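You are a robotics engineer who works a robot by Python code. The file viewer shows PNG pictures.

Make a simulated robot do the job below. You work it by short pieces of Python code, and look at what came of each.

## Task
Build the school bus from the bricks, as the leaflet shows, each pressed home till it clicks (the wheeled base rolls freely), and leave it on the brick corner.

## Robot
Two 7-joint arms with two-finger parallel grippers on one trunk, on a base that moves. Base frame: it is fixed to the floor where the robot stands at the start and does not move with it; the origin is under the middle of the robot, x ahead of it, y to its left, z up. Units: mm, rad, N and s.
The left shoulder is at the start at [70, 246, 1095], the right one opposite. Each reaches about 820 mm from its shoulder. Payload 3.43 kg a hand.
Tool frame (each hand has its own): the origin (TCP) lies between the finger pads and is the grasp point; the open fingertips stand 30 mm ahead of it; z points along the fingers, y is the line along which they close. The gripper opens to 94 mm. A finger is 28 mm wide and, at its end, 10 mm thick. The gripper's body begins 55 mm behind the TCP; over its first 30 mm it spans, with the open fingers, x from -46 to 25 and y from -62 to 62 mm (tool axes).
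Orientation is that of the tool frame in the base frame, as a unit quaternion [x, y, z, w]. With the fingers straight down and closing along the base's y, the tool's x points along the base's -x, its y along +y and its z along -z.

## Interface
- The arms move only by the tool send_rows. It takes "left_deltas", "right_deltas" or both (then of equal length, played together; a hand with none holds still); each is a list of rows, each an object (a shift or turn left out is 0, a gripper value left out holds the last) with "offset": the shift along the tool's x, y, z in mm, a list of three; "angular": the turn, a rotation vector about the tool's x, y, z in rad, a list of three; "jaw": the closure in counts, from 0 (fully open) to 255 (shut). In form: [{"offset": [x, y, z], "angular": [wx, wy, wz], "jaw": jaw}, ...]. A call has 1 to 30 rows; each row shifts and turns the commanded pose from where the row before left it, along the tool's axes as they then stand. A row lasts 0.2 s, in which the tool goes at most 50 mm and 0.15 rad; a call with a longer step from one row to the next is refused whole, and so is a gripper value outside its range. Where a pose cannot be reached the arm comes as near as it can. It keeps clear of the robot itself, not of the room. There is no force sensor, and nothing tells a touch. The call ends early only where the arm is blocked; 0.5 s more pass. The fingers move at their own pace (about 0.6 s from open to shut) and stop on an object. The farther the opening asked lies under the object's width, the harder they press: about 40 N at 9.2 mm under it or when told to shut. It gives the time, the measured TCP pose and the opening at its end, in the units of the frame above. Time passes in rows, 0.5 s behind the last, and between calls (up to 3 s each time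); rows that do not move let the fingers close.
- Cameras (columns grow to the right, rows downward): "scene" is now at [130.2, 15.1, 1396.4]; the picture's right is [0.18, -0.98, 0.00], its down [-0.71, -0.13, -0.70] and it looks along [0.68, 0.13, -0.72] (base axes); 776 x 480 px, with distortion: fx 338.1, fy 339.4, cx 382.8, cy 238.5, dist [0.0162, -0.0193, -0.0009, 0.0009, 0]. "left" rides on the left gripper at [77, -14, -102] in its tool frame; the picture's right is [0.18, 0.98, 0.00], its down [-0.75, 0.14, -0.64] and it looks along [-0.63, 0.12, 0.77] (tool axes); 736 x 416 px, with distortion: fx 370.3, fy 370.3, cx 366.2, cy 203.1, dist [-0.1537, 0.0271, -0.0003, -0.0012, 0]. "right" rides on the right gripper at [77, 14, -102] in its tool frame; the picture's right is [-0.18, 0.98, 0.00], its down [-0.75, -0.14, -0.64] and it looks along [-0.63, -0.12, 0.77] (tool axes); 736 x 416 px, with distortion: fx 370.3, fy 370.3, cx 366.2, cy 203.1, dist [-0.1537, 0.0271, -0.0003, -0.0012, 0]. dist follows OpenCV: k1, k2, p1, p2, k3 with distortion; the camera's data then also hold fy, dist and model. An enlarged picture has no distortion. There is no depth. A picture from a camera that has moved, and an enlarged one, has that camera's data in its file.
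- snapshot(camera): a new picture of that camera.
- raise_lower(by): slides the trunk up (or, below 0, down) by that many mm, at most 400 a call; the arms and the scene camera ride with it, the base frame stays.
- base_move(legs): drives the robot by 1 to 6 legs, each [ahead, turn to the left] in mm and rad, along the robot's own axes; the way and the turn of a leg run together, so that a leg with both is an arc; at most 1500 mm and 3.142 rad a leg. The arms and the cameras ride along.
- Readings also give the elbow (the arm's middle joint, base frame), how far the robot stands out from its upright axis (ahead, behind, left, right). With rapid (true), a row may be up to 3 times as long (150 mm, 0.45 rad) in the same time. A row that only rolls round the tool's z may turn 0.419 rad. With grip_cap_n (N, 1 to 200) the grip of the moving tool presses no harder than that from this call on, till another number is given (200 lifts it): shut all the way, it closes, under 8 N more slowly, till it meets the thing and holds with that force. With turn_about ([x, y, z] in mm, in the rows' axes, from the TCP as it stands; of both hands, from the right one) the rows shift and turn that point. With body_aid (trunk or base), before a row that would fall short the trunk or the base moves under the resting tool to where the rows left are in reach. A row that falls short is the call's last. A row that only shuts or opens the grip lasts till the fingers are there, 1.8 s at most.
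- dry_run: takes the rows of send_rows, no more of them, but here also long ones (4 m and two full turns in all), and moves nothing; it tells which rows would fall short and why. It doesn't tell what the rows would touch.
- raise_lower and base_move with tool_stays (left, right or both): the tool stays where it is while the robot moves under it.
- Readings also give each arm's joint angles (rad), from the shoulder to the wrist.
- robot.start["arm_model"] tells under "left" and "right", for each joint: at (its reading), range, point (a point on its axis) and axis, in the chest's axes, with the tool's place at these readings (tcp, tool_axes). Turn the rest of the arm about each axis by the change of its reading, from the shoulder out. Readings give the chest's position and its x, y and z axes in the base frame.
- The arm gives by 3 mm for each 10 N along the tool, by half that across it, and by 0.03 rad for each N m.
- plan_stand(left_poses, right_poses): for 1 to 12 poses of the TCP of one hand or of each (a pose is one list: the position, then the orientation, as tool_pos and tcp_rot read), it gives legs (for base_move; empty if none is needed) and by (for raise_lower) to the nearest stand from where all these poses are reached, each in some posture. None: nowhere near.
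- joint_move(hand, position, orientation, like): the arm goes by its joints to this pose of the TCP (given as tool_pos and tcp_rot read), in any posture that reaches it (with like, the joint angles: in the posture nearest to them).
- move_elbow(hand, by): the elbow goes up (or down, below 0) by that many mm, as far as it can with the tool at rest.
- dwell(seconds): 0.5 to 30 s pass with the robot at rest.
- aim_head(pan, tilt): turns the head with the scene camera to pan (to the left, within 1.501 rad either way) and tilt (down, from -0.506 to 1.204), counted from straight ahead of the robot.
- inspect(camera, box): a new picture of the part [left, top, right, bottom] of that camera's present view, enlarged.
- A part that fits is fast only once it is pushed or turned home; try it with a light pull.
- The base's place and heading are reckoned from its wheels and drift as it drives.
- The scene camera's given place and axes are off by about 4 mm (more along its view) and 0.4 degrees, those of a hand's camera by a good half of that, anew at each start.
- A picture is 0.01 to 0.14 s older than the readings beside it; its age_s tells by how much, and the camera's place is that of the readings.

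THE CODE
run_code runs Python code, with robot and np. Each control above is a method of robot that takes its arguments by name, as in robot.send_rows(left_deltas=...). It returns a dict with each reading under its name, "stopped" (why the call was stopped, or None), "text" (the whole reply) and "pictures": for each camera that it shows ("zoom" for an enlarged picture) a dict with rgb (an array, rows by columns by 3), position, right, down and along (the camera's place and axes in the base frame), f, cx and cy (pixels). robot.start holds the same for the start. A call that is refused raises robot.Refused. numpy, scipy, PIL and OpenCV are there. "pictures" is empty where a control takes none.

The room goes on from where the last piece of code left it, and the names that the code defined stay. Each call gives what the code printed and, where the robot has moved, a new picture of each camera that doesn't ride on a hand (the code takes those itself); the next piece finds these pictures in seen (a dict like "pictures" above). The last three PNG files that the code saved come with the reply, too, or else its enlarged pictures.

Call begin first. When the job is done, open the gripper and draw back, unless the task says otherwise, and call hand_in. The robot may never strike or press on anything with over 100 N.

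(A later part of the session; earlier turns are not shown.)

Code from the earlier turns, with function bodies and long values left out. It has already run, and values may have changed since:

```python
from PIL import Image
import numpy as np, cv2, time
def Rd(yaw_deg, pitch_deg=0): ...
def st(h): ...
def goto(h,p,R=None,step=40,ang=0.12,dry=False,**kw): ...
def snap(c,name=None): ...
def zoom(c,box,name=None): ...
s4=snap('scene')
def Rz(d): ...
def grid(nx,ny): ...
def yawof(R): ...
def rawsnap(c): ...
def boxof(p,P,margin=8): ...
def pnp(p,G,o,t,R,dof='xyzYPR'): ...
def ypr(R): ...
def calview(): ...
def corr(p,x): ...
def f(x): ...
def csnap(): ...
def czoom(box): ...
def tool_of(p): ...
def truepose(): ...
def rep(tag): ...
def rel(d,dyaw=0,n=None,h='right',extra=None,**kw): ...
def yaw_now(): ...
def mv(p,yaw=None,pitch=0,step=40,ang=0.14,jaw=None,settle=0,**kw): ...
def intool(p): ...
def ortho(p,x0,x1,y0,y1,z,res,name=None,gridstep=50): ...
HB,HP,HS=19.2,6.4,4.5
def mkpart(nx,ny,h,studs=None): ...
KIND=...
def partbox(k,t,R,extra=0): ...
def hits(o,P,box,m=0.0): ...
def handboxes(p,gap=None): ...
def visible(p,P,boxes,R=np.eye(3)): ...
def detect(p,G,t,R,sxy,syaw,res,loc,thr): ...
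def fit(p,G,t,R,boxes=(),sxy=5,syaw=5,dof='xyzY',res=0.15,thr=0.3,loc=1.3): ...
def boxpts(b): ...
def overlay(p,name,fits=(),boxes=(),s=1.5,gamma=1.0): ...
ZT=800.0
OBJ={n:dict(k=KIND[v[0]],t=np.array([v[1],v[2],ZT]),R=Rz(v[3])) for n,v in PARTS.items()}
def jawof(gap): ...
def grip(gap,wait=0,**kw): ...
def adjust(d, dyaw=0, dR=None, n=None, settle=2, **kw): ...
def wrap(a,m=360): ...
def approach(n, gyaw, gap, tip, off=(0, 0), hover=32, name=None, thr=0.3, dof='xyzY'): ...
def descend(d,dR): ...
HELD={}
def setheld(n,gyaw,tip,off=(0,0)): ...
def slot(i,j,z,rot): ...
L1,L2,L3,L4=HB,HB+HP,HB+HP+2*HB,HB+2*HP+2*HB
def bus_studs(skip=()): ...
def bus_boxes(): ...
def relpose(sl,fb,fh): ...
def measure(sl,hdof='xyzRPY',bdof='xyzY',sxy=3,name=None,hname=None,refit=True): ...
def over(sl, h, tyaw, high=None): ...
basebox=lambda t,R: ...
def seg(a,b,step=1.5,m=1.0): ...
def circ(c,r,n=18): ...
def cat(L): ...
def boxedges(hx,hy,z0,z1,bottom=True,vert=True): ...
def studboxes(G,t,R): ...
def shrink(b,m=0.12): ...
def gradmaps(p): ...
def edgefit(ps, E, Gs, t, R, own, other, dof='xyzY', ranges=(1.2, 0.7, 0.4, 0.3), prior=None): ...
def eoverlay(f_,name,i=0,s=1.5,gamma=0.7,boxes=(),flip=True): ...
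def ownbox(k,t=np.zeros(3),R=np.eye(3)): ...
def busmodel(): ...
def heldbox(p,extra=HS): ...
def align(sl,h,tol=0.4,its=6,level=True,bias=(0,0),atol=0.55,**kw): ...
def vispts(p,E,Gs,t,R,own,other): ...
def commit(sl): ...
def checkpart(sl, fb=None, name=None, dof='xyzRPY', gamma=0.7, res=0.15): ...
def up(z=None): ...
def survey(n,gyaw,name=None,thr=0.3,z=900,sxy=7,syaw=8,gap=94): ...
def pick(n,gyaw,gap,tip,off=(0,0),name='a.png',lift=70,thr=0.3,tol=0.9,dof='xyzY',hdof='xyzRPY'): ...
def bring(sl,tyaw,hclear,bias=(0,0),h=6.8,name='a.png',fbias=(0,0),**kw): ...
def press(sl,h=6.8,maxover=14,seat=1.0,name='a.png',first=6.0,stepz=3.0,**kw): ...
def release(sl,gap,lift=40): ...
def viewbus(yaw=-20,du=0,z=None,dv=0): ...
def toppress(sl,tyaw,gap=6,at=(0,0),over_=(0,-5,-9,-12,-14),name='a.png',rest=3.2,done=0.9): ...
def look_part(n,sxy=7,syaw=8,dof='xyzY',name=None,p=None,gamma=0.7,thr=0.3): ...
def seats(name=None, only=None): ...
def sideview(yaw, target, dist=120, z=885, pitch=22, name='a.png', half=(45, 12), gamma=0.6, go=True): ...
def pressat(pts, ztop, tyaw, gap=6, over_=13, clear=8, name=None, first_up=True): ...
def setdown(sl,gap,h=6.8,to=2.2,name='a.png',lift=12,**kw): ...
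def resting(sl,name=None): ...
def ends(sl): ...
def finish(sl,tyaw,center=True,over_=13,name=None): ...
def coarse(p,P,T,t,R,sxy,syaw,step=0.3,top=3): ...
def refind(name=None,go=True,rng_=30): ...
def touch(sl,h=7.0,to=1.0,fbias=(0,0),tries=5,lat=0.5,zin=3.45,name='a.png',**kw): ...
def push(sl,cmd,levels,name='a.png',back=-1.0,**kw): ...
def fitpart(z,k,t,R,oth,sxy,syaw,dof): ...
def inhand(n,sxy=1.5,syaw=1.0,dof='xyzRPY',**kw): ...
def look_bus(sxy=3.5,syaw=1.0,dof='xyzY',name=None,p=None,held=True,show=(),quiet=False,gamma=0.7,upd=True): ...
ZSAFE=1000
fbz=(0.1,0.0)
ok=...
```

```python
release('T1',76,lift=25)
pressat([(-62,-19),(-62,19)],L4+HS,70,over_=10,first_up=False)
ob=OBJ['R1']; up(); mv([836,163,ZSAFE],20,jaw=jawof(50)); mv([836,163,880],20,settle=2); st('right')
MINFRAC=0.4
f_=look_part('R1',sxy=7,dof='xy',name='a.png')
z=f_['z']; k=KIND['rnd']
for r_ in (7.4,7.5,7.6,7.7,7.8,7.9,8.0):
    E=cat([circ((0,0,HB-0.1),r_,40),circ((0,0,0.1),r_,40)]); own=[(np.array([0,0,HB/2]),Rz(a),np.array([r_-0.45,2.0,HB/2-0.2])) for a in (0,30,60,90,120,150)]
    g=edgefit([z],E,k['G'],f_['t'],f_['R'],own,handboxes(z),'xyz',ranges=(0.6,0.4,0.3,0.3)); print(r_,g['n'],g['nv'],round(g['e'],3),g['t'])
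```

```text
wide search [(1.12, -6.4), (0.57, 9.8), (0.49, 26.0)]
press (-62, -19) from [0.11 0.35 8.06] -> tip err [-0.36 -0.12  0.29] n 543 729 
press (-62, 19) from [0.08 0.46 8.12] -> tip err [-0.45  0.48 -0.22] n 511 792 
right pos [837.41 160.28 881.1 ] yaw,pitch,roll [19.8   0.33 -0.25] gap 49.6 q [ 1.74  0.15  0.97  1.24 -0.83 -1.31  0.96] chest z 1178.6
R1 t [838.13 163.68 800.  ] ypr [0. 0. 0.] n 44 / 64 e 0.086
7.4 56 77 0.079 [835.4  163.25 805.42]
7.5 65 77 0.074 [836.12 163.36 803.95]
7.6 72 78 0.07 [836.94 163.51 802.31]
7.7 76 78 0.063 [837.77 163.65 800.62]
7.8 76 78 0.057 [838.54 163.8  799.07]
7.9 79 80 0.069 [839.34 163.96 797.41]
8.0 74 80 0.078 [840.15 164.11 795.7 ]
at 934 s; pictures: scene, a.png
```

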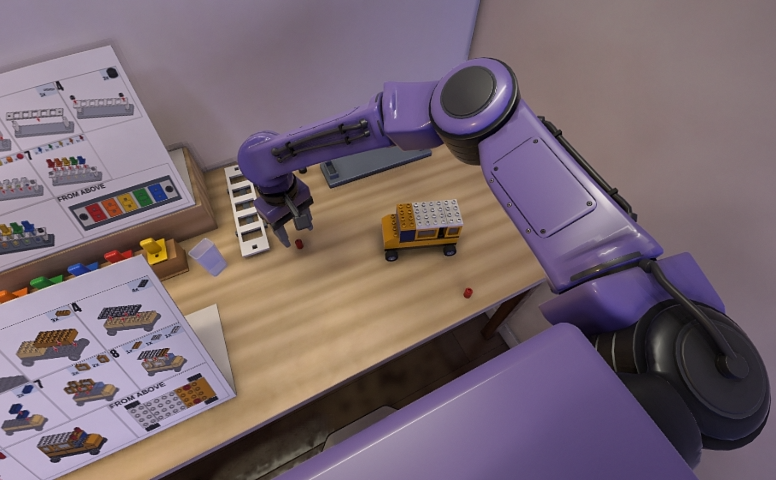

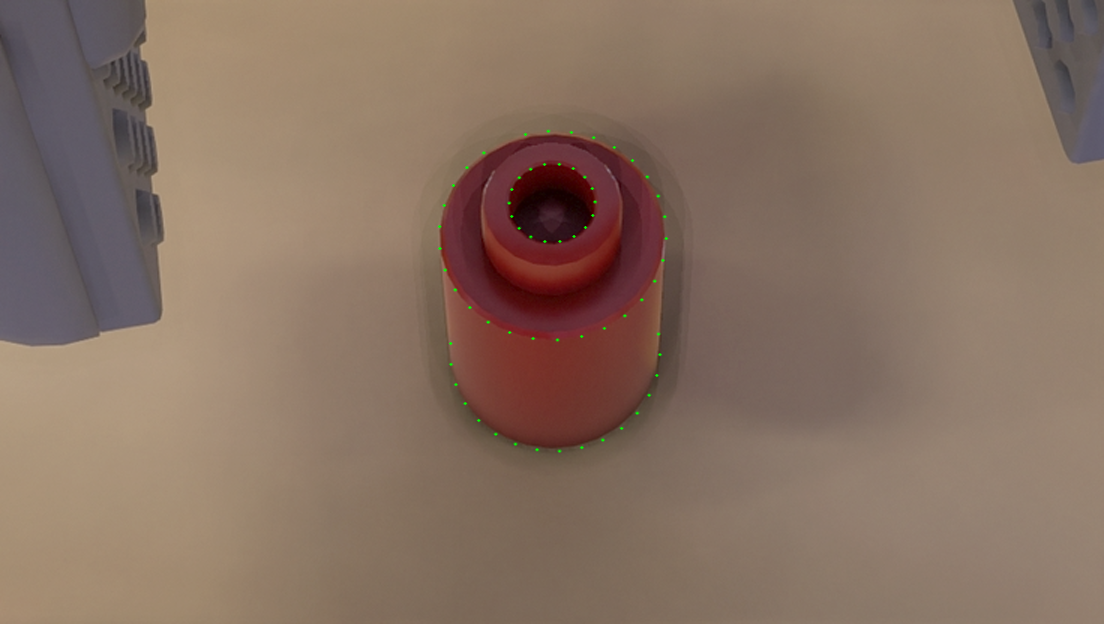

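```python
k=KIND['rnd']; k['E']=cat([circ((0,0,HB-0.1),7.78,40),circ((0,0,0.1),7.78,40)])
_ownbox=ownbox
def ownbox(k,t=np.zeros(3),R=np.eye(3)):
    if k['name']=='rnd': return [(t+R@[0,0,HB/2],R@Rz(a),np.array([7.5,2.1,HB/2])) for a in (0,30,60,90,120,150)]
    return _ownbox(k,t,R)
OBJ['R1'].update(t=np.array([838.3,163.7,ZT]),R=Rz(20))
MINFRAC=0.5
f_=pick('R1',0,34,7.0,name='b.png',hdof='xyz')
for i in range(2): inhand('R1',dof='xyz',sxy=0)
```

```text
R1 t [838.49 163.38 798.63] ypr [20.  0.  0.] n 76 / 78 e 0.059
 to go [  2.84  -1.6  -26.51] turn [-0.03  0.04  0.16]
R1 t [839.61 163.14 797.46] ypr [20.  0.  0.] n 70 / 73 e 0.056
  rest [-0.36 -1.89 -0.8 ]
R1 t [841.31 164.46 799.38] ypr [20.  0.  0.] n 68 / 73 e 0.060
  rest [ 0.55  0.13 -0.62]
R1 in hand [-0.16 -0.11 36.42] ypr [0. 0. 0.] n 34 / 41 e 0.070 gap 14.1
R1 in hand [-0.22 -0.14 36.53] ypr [-0.  0. -0.] n 34 / 41 e 0.073 gap 14.1
R1 in hand [-0.18 -0.13 36.47] ypr [-0.  0. -0.] n 34 / 41 e 0.072 gap 14.1
at 940 s; pictures: scene, b.png
```

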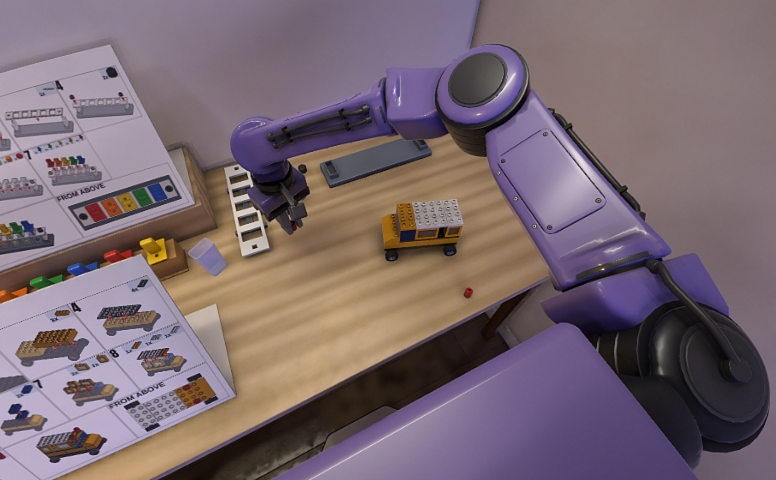

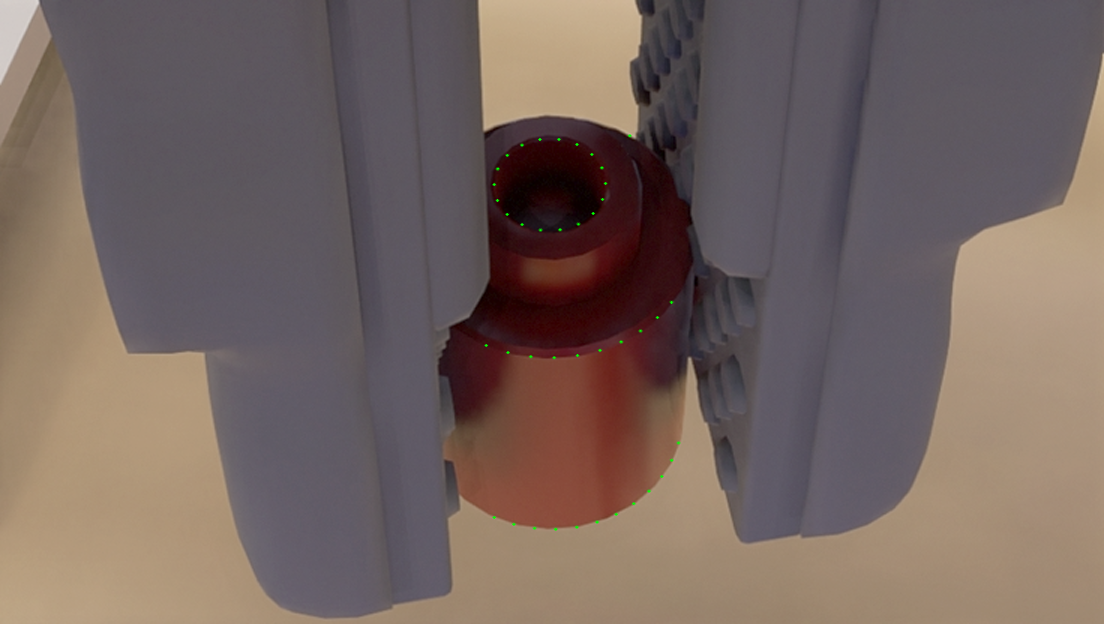

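```python
HELD['t']=np.array([-0.35,-0.15,36.8]); fbz=(0.3,0.0)
ok=bring('Ra',70,14,fbias=fbz,h=7.2,refit=False)
if ok:
    ok,e=touch('Ra',h=7.2,to=2.2,fbias=fbz,lat=0.6,refit=False)
    if ok: e=push('Ra',2.2,(0,-3,-6),refit=False)
```

```text
q [ 1.93  0.97  1.05  1.86 -0.98 -1.56  0.05]
Ra err [-0.7   0.9  14.88] ypr [ 0.08  0.13 -0.02] | bus n 318/420 e 0.08 [733.76 -84.22 831.22] 70.52 | hand [-0.35 -0.15 36.8 ]  tcp z 953.3
Ra err [ 0.43 -1.23 13.12] ypr [0.09 0.13 0.06] | bus n 310/414 e 0.08 [733.02 -83.72 831.66] 70.36 | hand [-0.35 -0.15 36.8 ]  tcp z 952.0
Ra err [-0.7  -0.07 13.13] ypr [ 0.05  0.17 -0.01] | bus n 314/421 e 0.08 [733.15 -83.14 831.11] 70.42 | hand [-0.35 -0.15 36.8 ]  tcp z 951.4
Ra err [ 0.24 -0.37  6.35] ypr [0.06 0.14 0.06] | bus n 304/420 e 0.08 [733.58 -83.   831.42] 70.35 | hand [-0.35 -0.15 36.8 ]  tcp z 945.0
aligned True
Ra err [ 0.81 -0.02  1.95] ypr [ 0.06  0.05 -0.16] | bus n 306/414 e 0.08 [733.05 -84.1  831.39] 70.39 | hand [-0.35 -0.15 36.8 ]  tcp z 940.5
  cmd 0.0 Ra err [ 0.76 -0.03  1.5 ] ypr [ 0.01  0.16 -0.46] | bus n 309/416 e 0.08 [733.41 -84.78 830.28] 70.41 | hand [-0.35 -0.15 36.8 ]  tcp z 939.0
  cmd -3.0 Ra err [ 0.79 -0.03 -1.17] ypr [ 0.02 -0.03 -0.39] | bus n 315/410 e 0.07 [733.01 -84.22 832.48] 70.54 | hand [-0.35 -0.15 36.8 ]  tcp z 938.5
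  cmd -6.0 Ra err [ 0.8  -0.03 -1.15] ypr [ 0.03 -0.1  -0.44] | bus n 315/410 e 0.07 [733.02 -84.26 832.37] 70.52 | hand [-0.35 -0.15 36.8 ]  tcp z 938.4
at 952 s; pictures: scene, a.png
```

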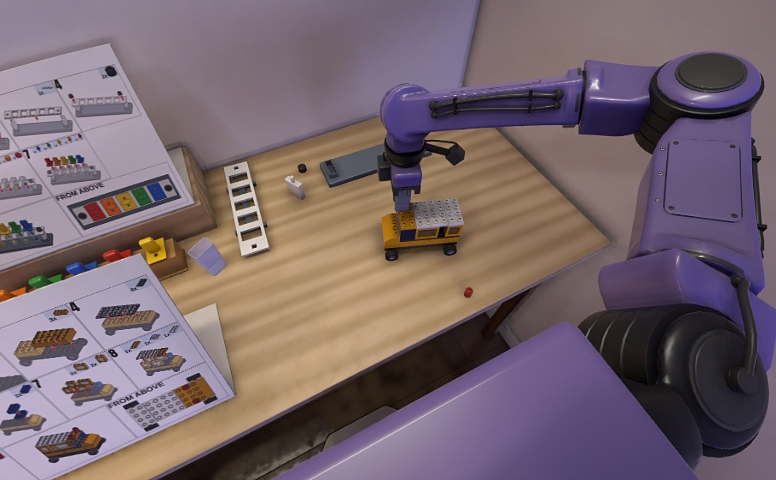

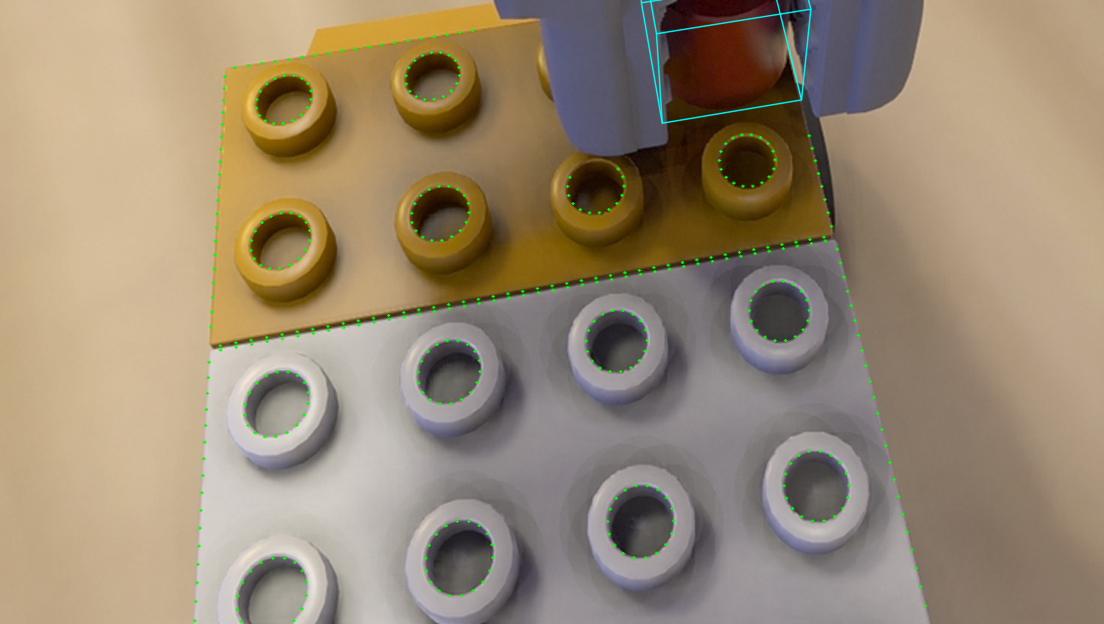

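```python
release('Ra',26,lift=45); ZSAFE=1010; up()
LAST=robot.raise_lower(by=35)
OBJ['R2'].update(t=np.array([574,-113,ZT]),R=Rz(60))
mv([574,-113,ZSAFE],60,jaw=jawof(50)); st('right')
goto('right',[574,-113,835],Rd(60),dry=True)
mv([574,-113,885],60,settle=2); st('right')
f_=look_part('R2',sxy=7,dof='xyz',name='a.png')
assert f_['e']<0.15
OBJ['R2']['t'][:2]=f_['t'][:2]
f_=pick('R2',0,34,7.0,name='b.png',hdof='xyz')
```

```text
!! None ['right hand out of reach, approached as far as the arm can: row 6 (row 6: joint 4 at its end (1 is at the shoulder); short by 23.0 mm and 0.017 rad)']
right pos [ 595.27 -104.58 1012.4 ] yaw,pitch,roll [61.12  0.12  0.4 ] gap 50.0 q [ 2.21  1.68  0.88  2.51 -1.01 -1.95  0.42] chest z 1215.8
every row is in reach
right pos [ 573.82 -114.82  885.3 ] yaw,pitch,roll [59.99  0.14 -0.18] gap 50.0 q [ 2.02  1.66  0.57  2.44 -1.6  -1.5   0.26] chest z 1216.6
R2 t [ 571.86 -114.19  799.2 ] ypr [60.  0.  0.] n 78 / 80 e 0.040
R2 t [ 573.38 -111.88  797.48] ypr [60.  0.  0.] n 71 / 78 e 0.045
 to go [  1.21   0.03 -27.98] turn [-0.26  0.25 -0.1 ]
R2 t [ 573.06 -111.66  797.88] ypr [60.  0.  0.] n 72 / 73 e 0.059
  rest [ 0.94  0.84 -0.05]
R2 in hand [-1.28 -0.3  37.29] ypr [0. 0. 0.] n 34 / 40 e 0.047 gap 14.3
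at 963 s; pictures: scene, a.png, b.png
```

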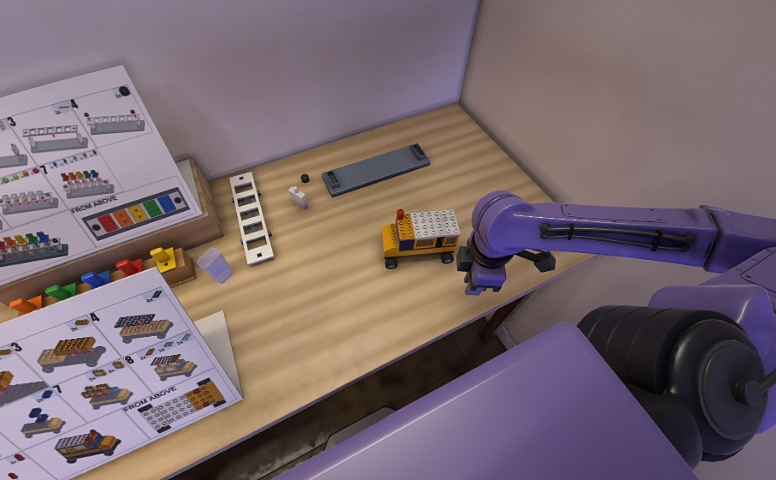

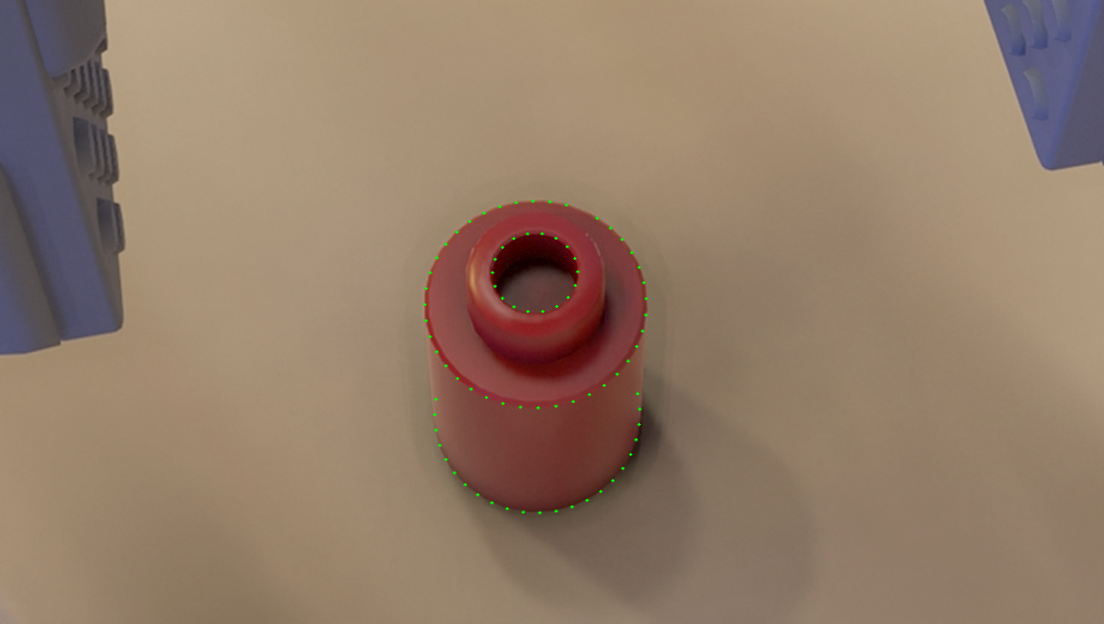

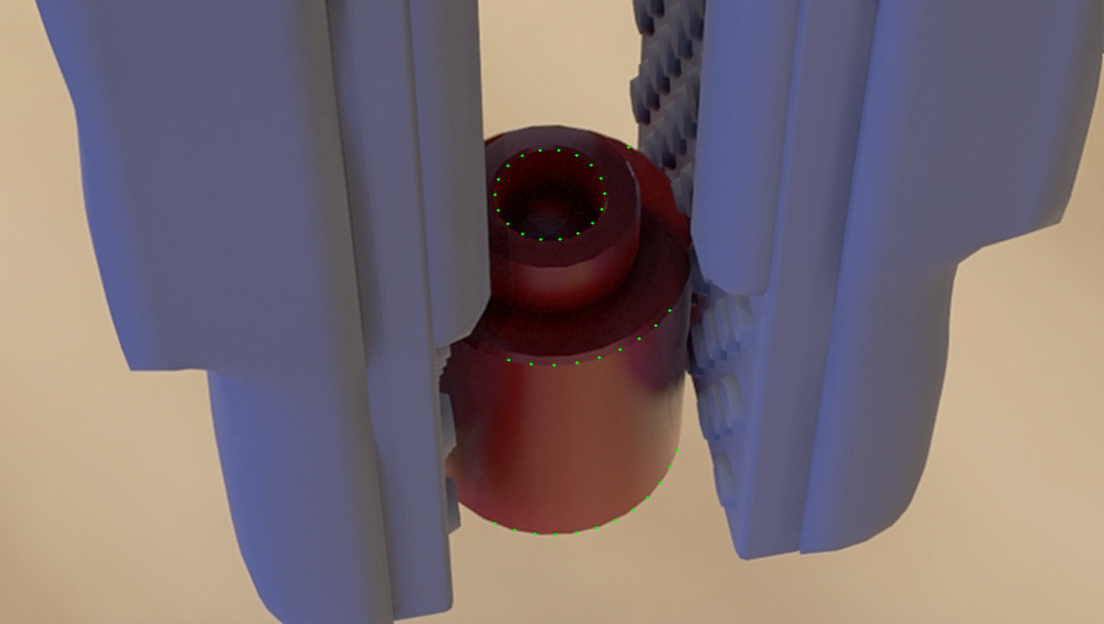

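```python
mv([590,-125,950],60); mv([620,-130,ZSAFE],60); st('right')
HELD['t']=np.array([-0.4,-0.12,35.9]); fbz=(0.1,0.0)
ok=bring('Rb',70,14,fbias=fbz,h=7.2,refit=False)
if ok:
    ok,e=touch('Rb',h=7.2,to=2.2,fbias=fbz,lat=0.6,refit=False)
    if ok: e=push('Rb',2.2,(0,-3,-5),refit=False)
```

```text
right pos [ 618.69 -130.46 1010.4 ] yaw,pitch,roll [60.06 -0.13  0.34] gap 14.3 q [ 2.15  1.67  0.95  2.4  -1.   -1.93  0.33] chest z 1216.2
   q [ 1.89  1.01  0.98  2.03 -1.14 -1.45  0.15]
Rb err [-0.92  2.24 13.46] ypr [0.1  0.13 0.05] | bus n 560/948 e 0.08 [732.64 -83.46 830.63] 70.50 | hand [-0.4  -0.12 35.9 ]  tcp z 950.4
Rb err [-0.32 -0.39 14.15] ypr [0.03 0.18 0.08] | bus n 542/976 e 0.08 [732.87 -84.36 831.56] 70.45 | hand [-0.4  -0.12 35.9 ]  tcp z 952.0
Rb err [ 0.47 -0.53  7.55] ypr [0.07 0.14 0.05] | bus n 514/935 e 0.08 [732.58 -84.44 831.52] 70.46 | hand [-0.4  -0.12 35.9 ]  tcp z 945.4
Rb err [ 0.35 -0.49  7.81] ypr [0.1  0.14 0.03] | bus n 538/948 e 0.08 [732.67 -84.46 831.47] 70.44 | hand [-0.4  -0.12 35.9 ]  tcp z 945.6
Rb err [ 0.37 -0.68  6.57] ypr [0.09 0.21 0.  ] | bus n 501/920 e 0.08 [733.12 -85.51 831.42] 70.47 | hand [-0.4  -0.12 35.9 ]  tcp z 944.3
Rb err [-0.55  0.5   7.51] ypr [ 0.13  0.04 -0.07] | bus n 531/972 e 0.07 [734.58 -83.23 831.32] 70.37 | hand [-0.4  -0.12 35.9 ]  tcp z 945.1
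Rb err [0.59 0.18 7.29] ypr [0.07 0.18 0.01] | bus n 498/946 e 0.07 [732.86 -84.89 831.44] 70.47 | hand [-0.4  -0.12 35.9 ]  tcp z 945.0
Rb err [0.54 0.24 7.35] ypr [0.08 0.18 0.01] | bus n 534/964 e 0.08 [732.83 -84.83 831.38] 70.47 | hand [-0.4  -0.12 35.9 ]  tcp z 945.0
Rb err [-0.6  -0.78  7.24] ypr [0.09 0.08 0.09] | bus n 526/931 e 0.08 [733.56 -83.55 831.3 ] 70.50 | hand [-0.4  -0.12 35.9 ]  tcp z 944.8
Rb err [-0.26  0.11  7.13] ypr [0.12 0.02 0.03] | bus n 529/971 e 0.08 [732.93 -83.93 831.41] 70.44 | hand [-0.4  -0.12 35.9 ]  tcp z 944.8
aligned True
Rb err [-0.14  0.77  3.89] ypr [ 0.15  0.04 -0.13] | bus n 536/933 e 0.08 [733.99 -83.06 831.06] 70.39 | hand [-0.4  -0.12 35.9 ]  tcp z 941.2
  retry
Rb err [-0.04  0.86  7.07] ypr [ 0.1   0.17 -0.07] | bus n 510/937 e 0.07 [734.98 -82.36 830.99] 70.49 | hand [-0.4  -0.12 35.9 ]  tcp z 944.4
Rb err [-0.11 -0.63  7.56] ypr [0.1  0.09 0.01] | bus n 497/928 e 0.07 [733.33 -84.06 831.49] 70.44 | hand [-0.4  -0.12 35.9 ]  tcp z 945.4
Rb err [0.13 0.4  6.17] ypr [ 0.12  0.09 -0.  ] | bus n 508/884 e 0.07 [733.39 -82.38 831.09] 70.41 | hand [-0.4  -0.12 35.9 ]  tcp z 943.6
Rb err [ 0.12 -0.58  8.14] ypr [0.06 0.17 0.09] | bus n 500/912 e 0.08 [733.31 -84.41 830.78] 70.44 | hand [-0.4  -0.12 35.9 ]  tcp z 945.2
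Rb err [-0.78  0.39  6.93] ypr [0.1  0.08 0.07] | bus n 539/980 e 0.08 [733.19 -83.53 831.41] 70.45 | hand [-0.4  -0.12 35.9 ]  tcp z 944.6
Rb err [0.48 0.09 6.75] ypr [ 0.13  0.07 -0.03] | bus n 492/894 e 0.07 [734.36 -83.75 830.83] 70.55 | hand [-0.4  -0.12 35.9 ]  tcp z 943.9
Rb err [ 0.42 -0.11  2.74] ypr [ 0.07  0.17 -0.02] | bus n 512/937 e 0.08 [733.54 -83.31 831.2 ] 70.50 | hand [-0.4  -0.12 35.9 ]  tcp z 940.2
  cmd 0.0 Rb err [ 0.41 -0.11  0.76] ypr [ 0.12  0.12 -0.02] | bus n 510/920 e 0.08 [733.93 -83.94 831.75] 70.46 | hand [-0.4  -0.12 35.9 ]  tcp z 938.8
  cmd -3.0 Rb err [ 0.43 -0.1  -0.44] ypr [0.1  0.12 0.01] | bus n 493/889 e 0.08 [733.91 -82.73 832.75] 70.41 | hand [-0.4  -0.12 35.9 ]  tcp z 938.6
  cmd -5.0 Rb err [ 0.43 -0.1  -0.4 ] ypr [ 0.1   0.08 -0.03] | bus n 510/902 e 0.08 [733.96 -82.53 832.68] 70.42 | hand [-0.4  -0.12 35.9 ]  tcp z 938.6
at 985 s; pictures: scene, a.png
```

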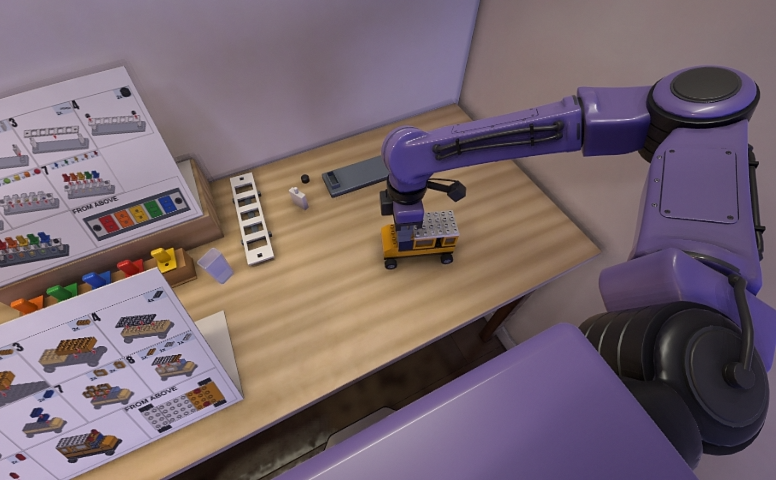

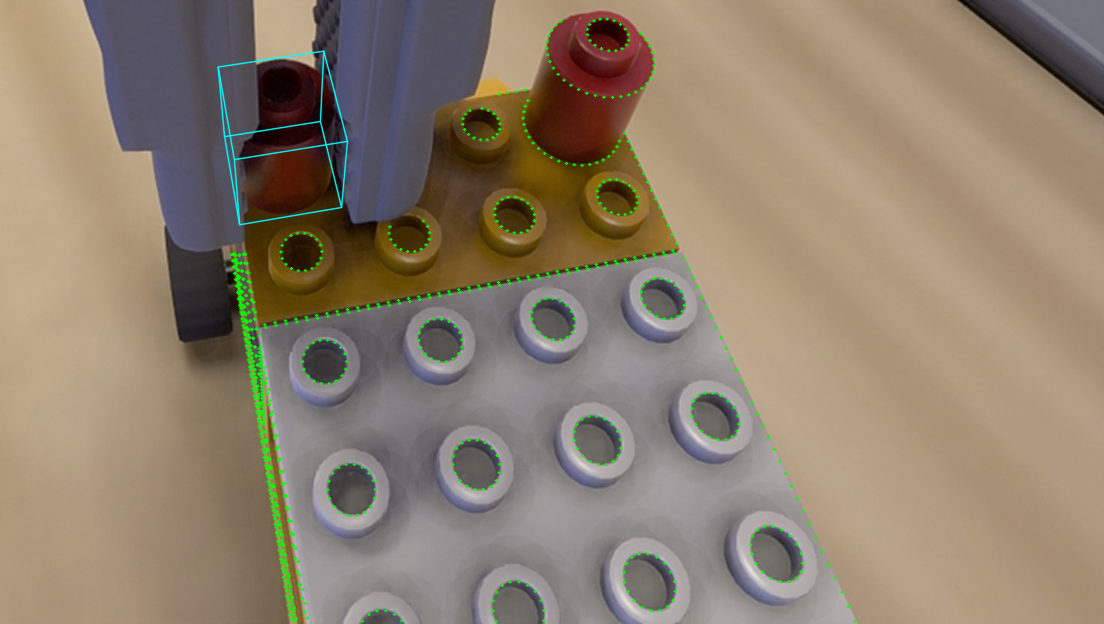

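```python
release('Rb',26,lift=50); up()
z=sideview(160,(0,-32,62),dist=110,z=965,pitch=22,half=(84,34),name='a.png',gamma=0.6); st('right')
z=sideview(160,(28,-32,70),half=(36,18),name='b.png',gamma=0.55,go=False)
z=sideview(160,(-45,-32,62),half=(40,18),name='c.png',gamma=0.55,go=False)
```

```text
right pos [ 868.03 -130.63  966.  ] yaw,pitch,roll [159.98 -22.14   0.21] gap 94.0 q [ 1.57  0.58  1.28  0.78 -0.45 -2.11 -1.9 ] chest z 1212.1
at 991 s; pictures: scene, a.png, b.png, c.png
```

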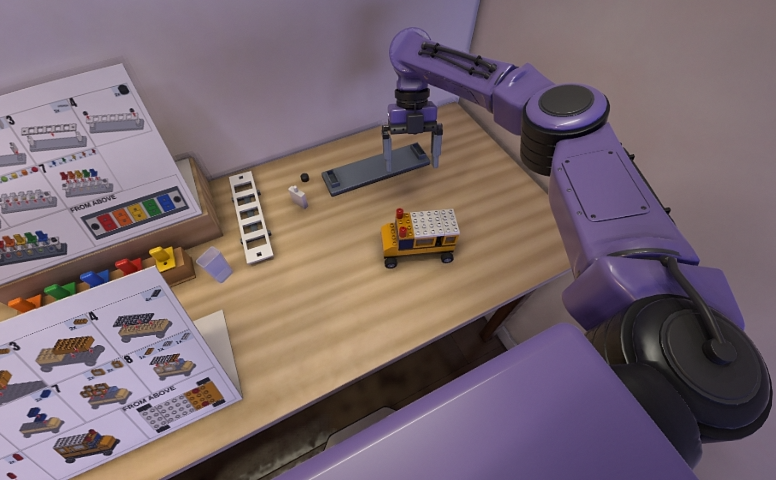

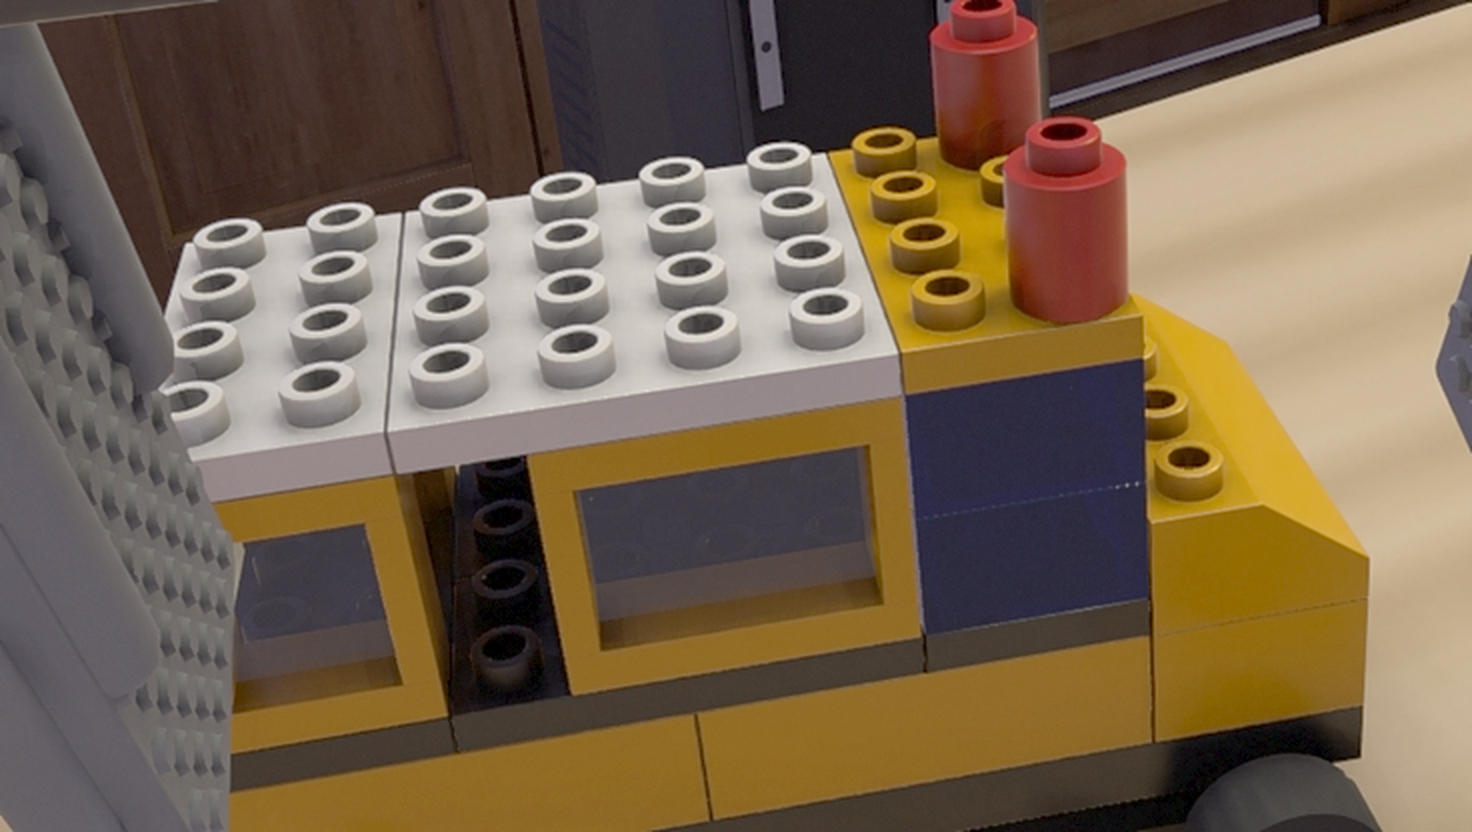

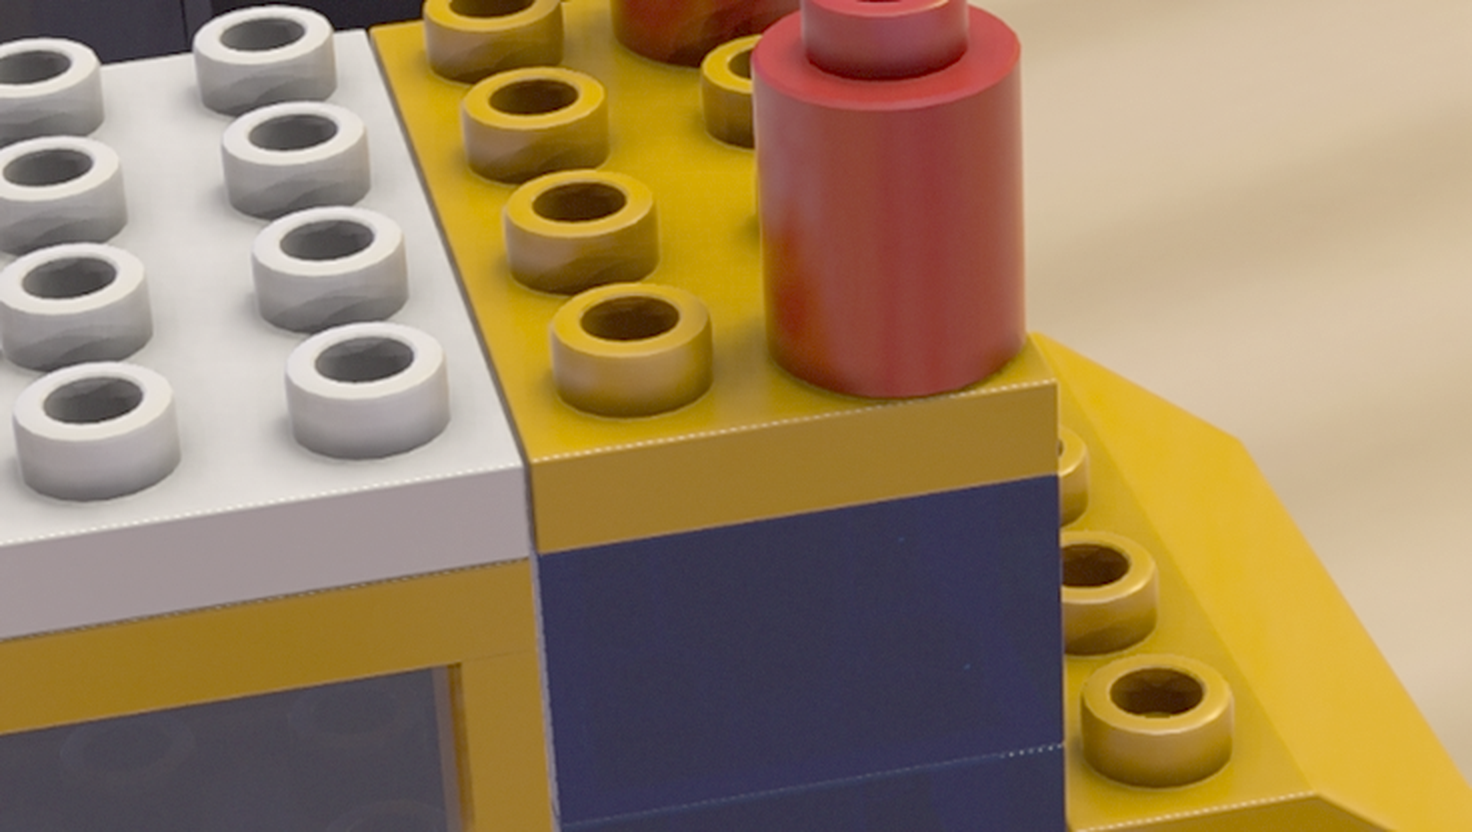

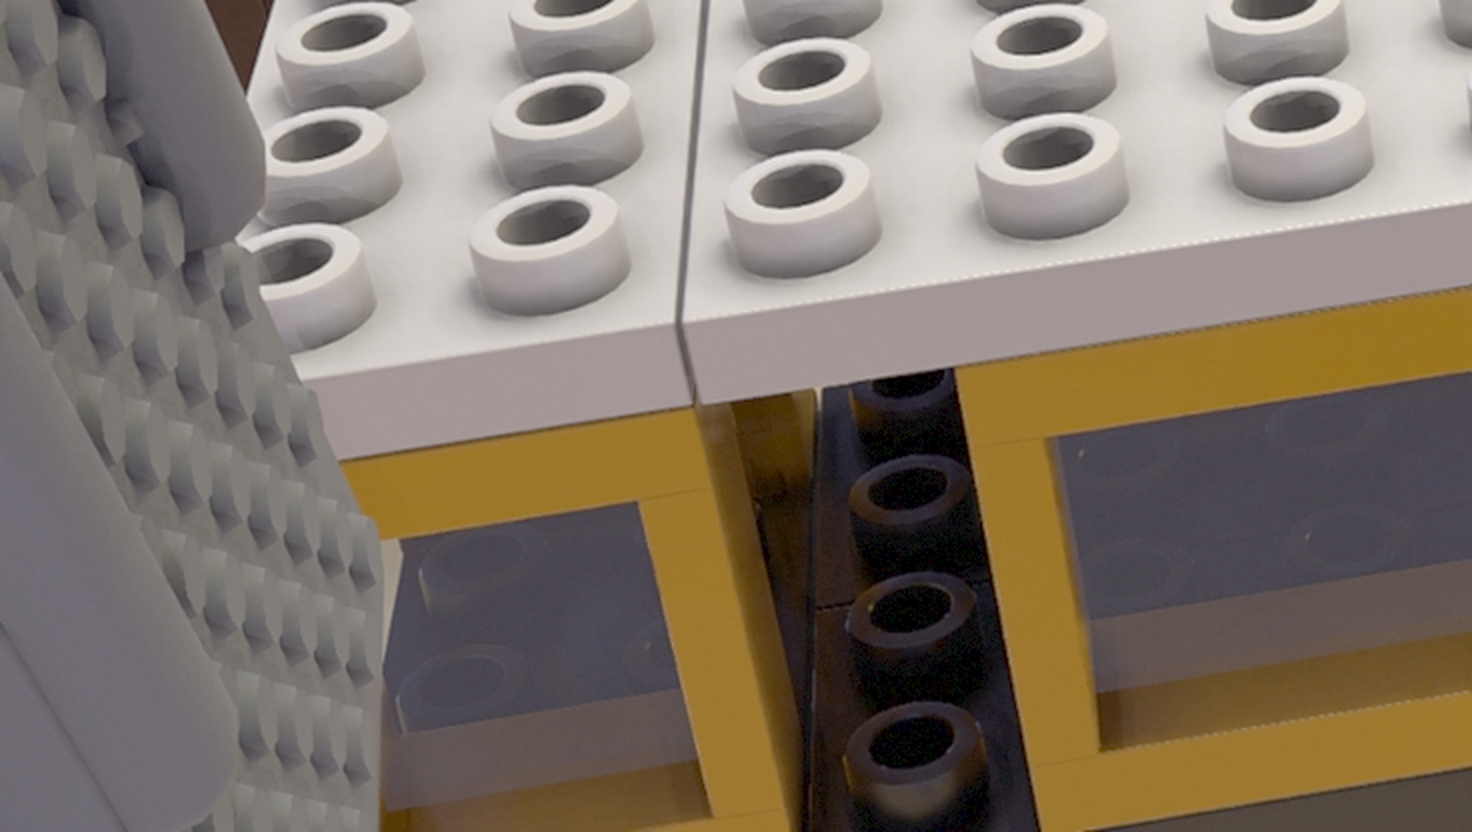

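```python
z=sideview(190,(55,0,55),dist=100,z=975,pitch=12,half=(60,45),name='c.png',gamma=0.6); st('right')
up(); mv([740,-80,1020],70)
z=sideview(70,(-80,0,45),dist=70,z=950,pitch=20,half=(50,42),name='b.png',gamma=0.6); st('right'); print(LAST['stands out'])
up(); mv([700,-80,1020],0)
z=sideview(-20,(0,32,62),dist=50,z=975,pitch=6,half=(84,34),name='a.png',gamma=0.6); st('right')
```

```text
right pos [850.22 -11.83 974.5 ] yaw,pitch,roll [-169.68  -11.97   -0.39] gap 94.0 q [ 1.59  0.58  1.37  1.23 -0.76 -1.93 -2.06] chest z 1212.5
right pos [ 683.78 -224.6   951.9 ] yaw,pitch,roll [ 69.96 -19.63   0.31] gap 94.0 q [ 2.06  1.74  0.89  1.95 -0.99 -1.47 -0.62] chest z 1216.4
[466.0, 272.0, 564.0, 598.0]
right pos [657.35 -53.37 975.9 ] yaw,pitch,roll [-19.81  -5.97  -0.35] gap 94.0 q [ 2.03  1.25  0.93  2.37 -1.26 -1.57  1.91] chest z 1214.4
at 1008 s; pictures: scene, c.png, b.png, a.png
```

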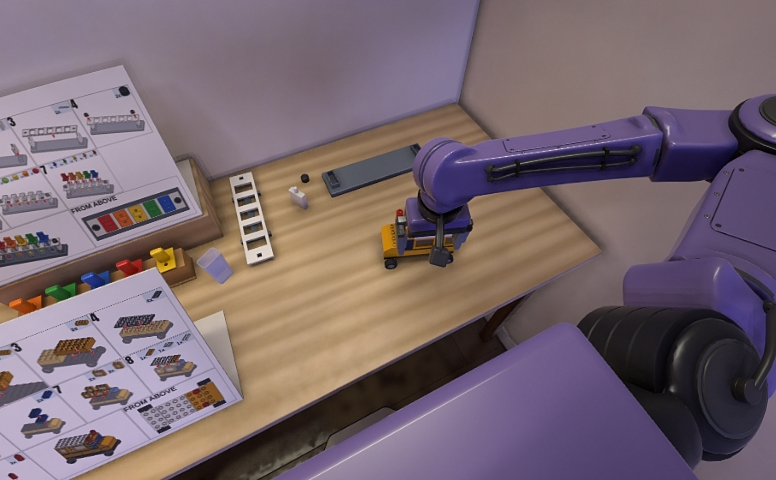

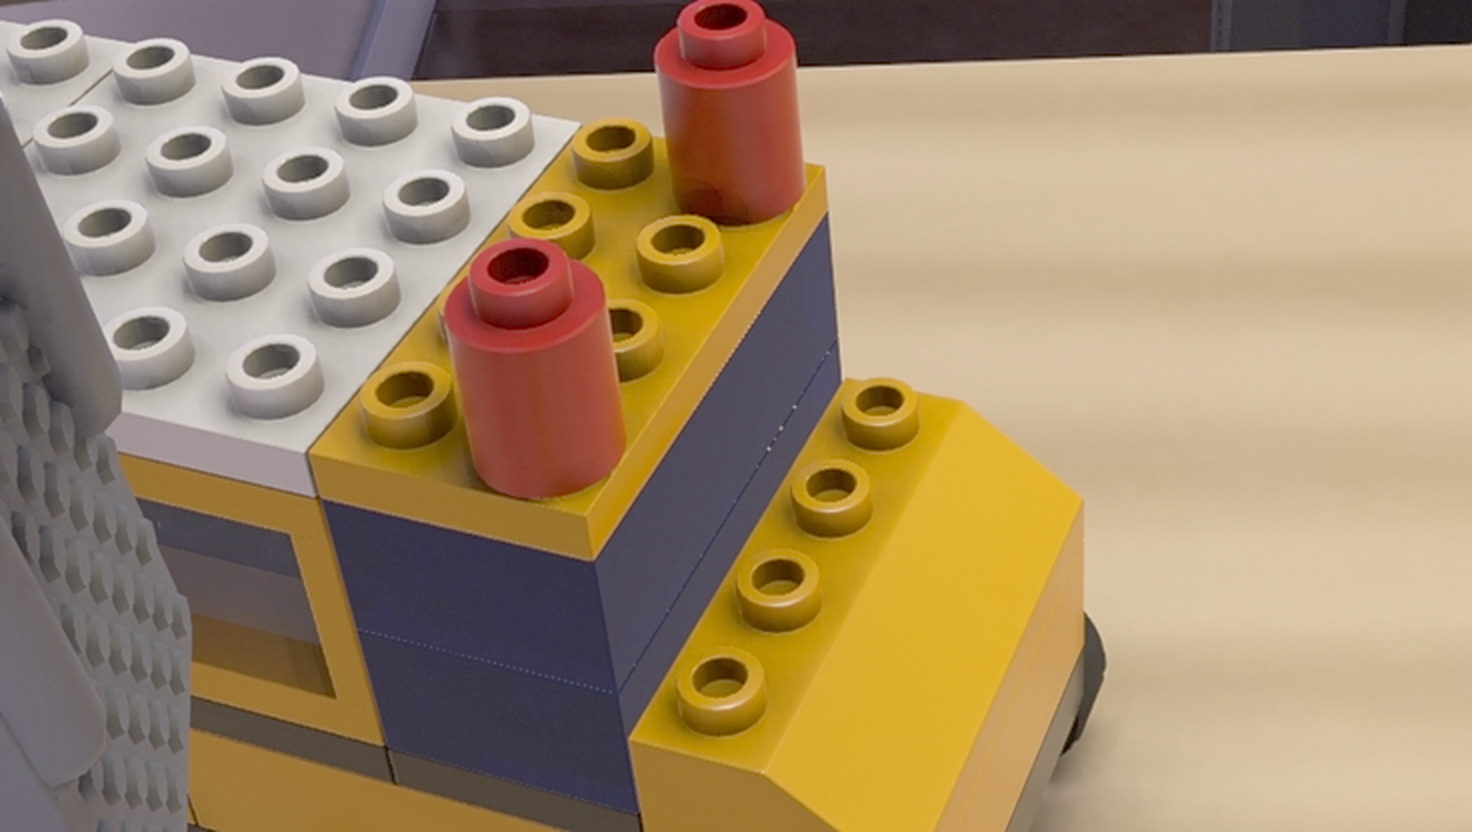

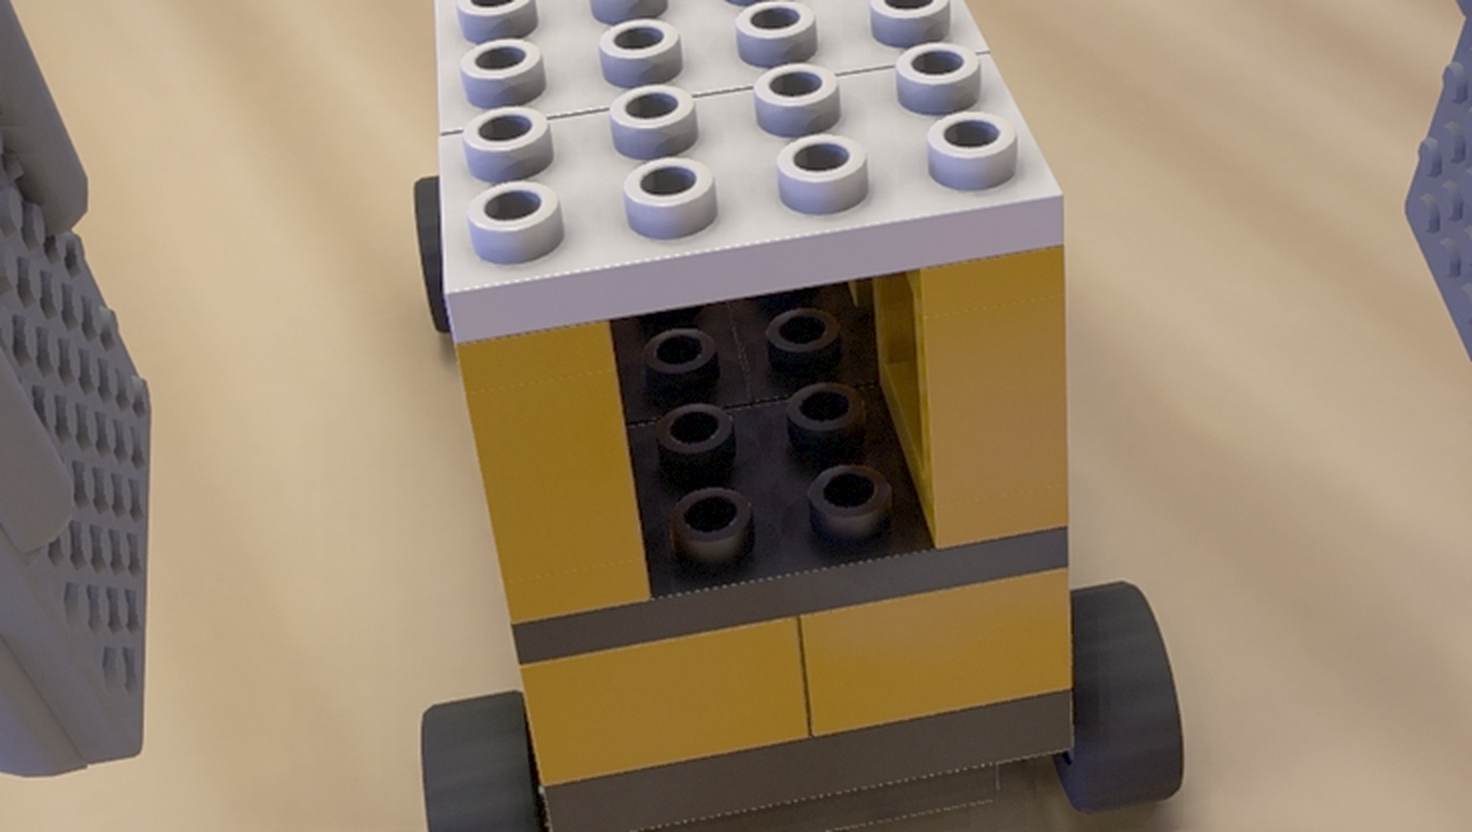

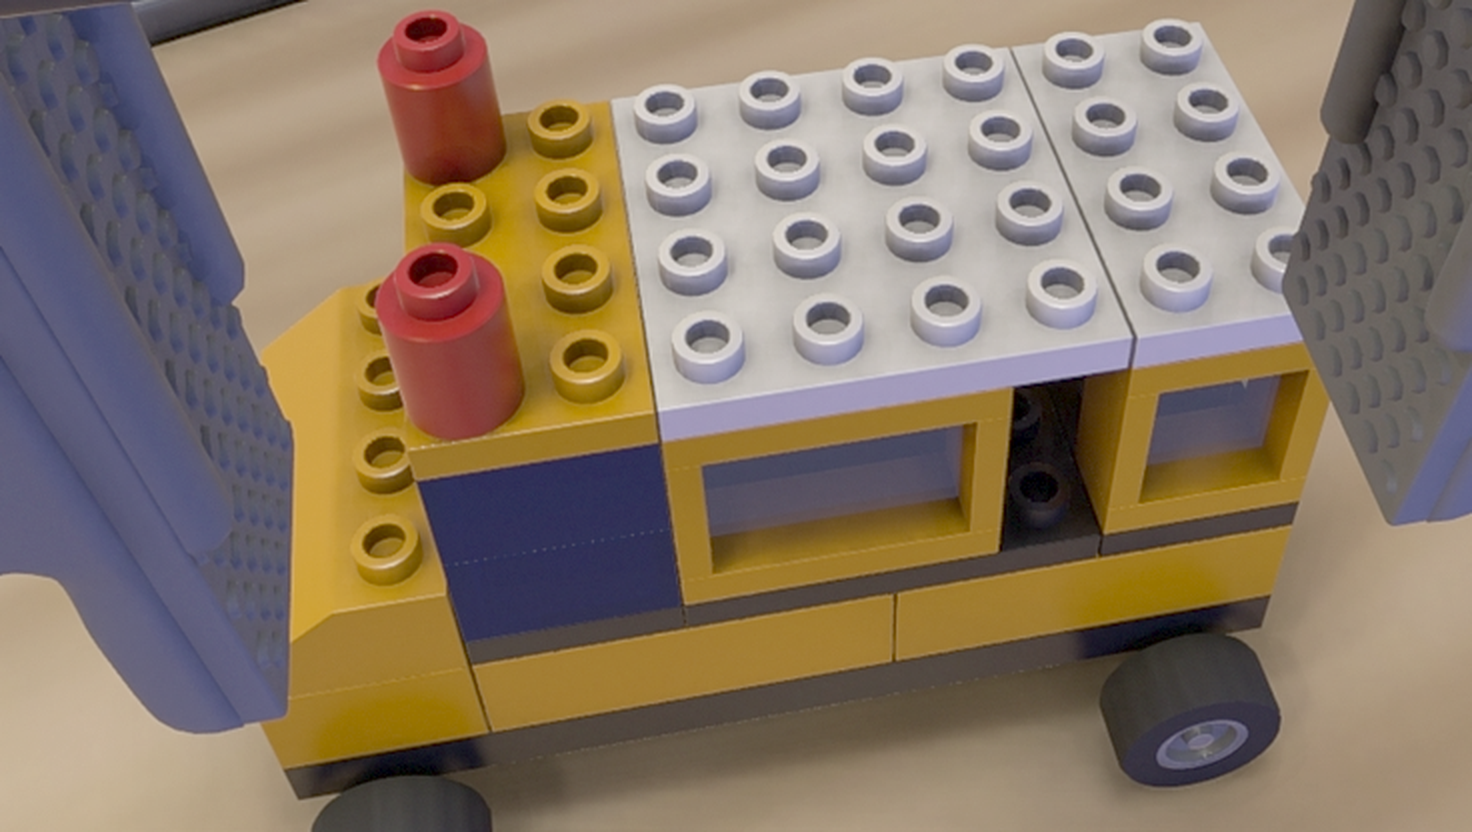

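```python
adjust([0,0,60],settle=0); mv([690,-200,1150],0,jaw=0); st('right'); st('left'); print(LAST['stands out'])
LAST=robot.dwell(seconds=3)
sF=snap('scene')
i1=ortho(s4,520,1150,-420,800,800.,1.0,gridstep=0); i2=ortho(sF,520,1150,-420,800,800.,1.0,gridstep=0)
Image.fromarray(np.vstack([i1,i2])).save('a.png')
zs=zoom('scene',[360,185,480,285],'b.png')
```

```text
right pos [ 691.38 -201.52 1151.4 ] yaw,pitch,roll [-0.04  0.08  0.24] gap 94.0 q [ 2.38  1.47  1.09  1.97 -0.5  -2.33  1.38] chest z 1213.3
left pos [ 721.31  497.37 1319.7 ] yaw,pitch,roll [ -0.46 -20.01  -0.13] gap 93.9 q [ 2.9   1.05  0.88  1.87 -0.43 -2.01  1.33] chest z 1213.3
[466.0, 272.0, 564.0, 598.0]
at 1013 s; pictures: scene, a.png, b.png
```

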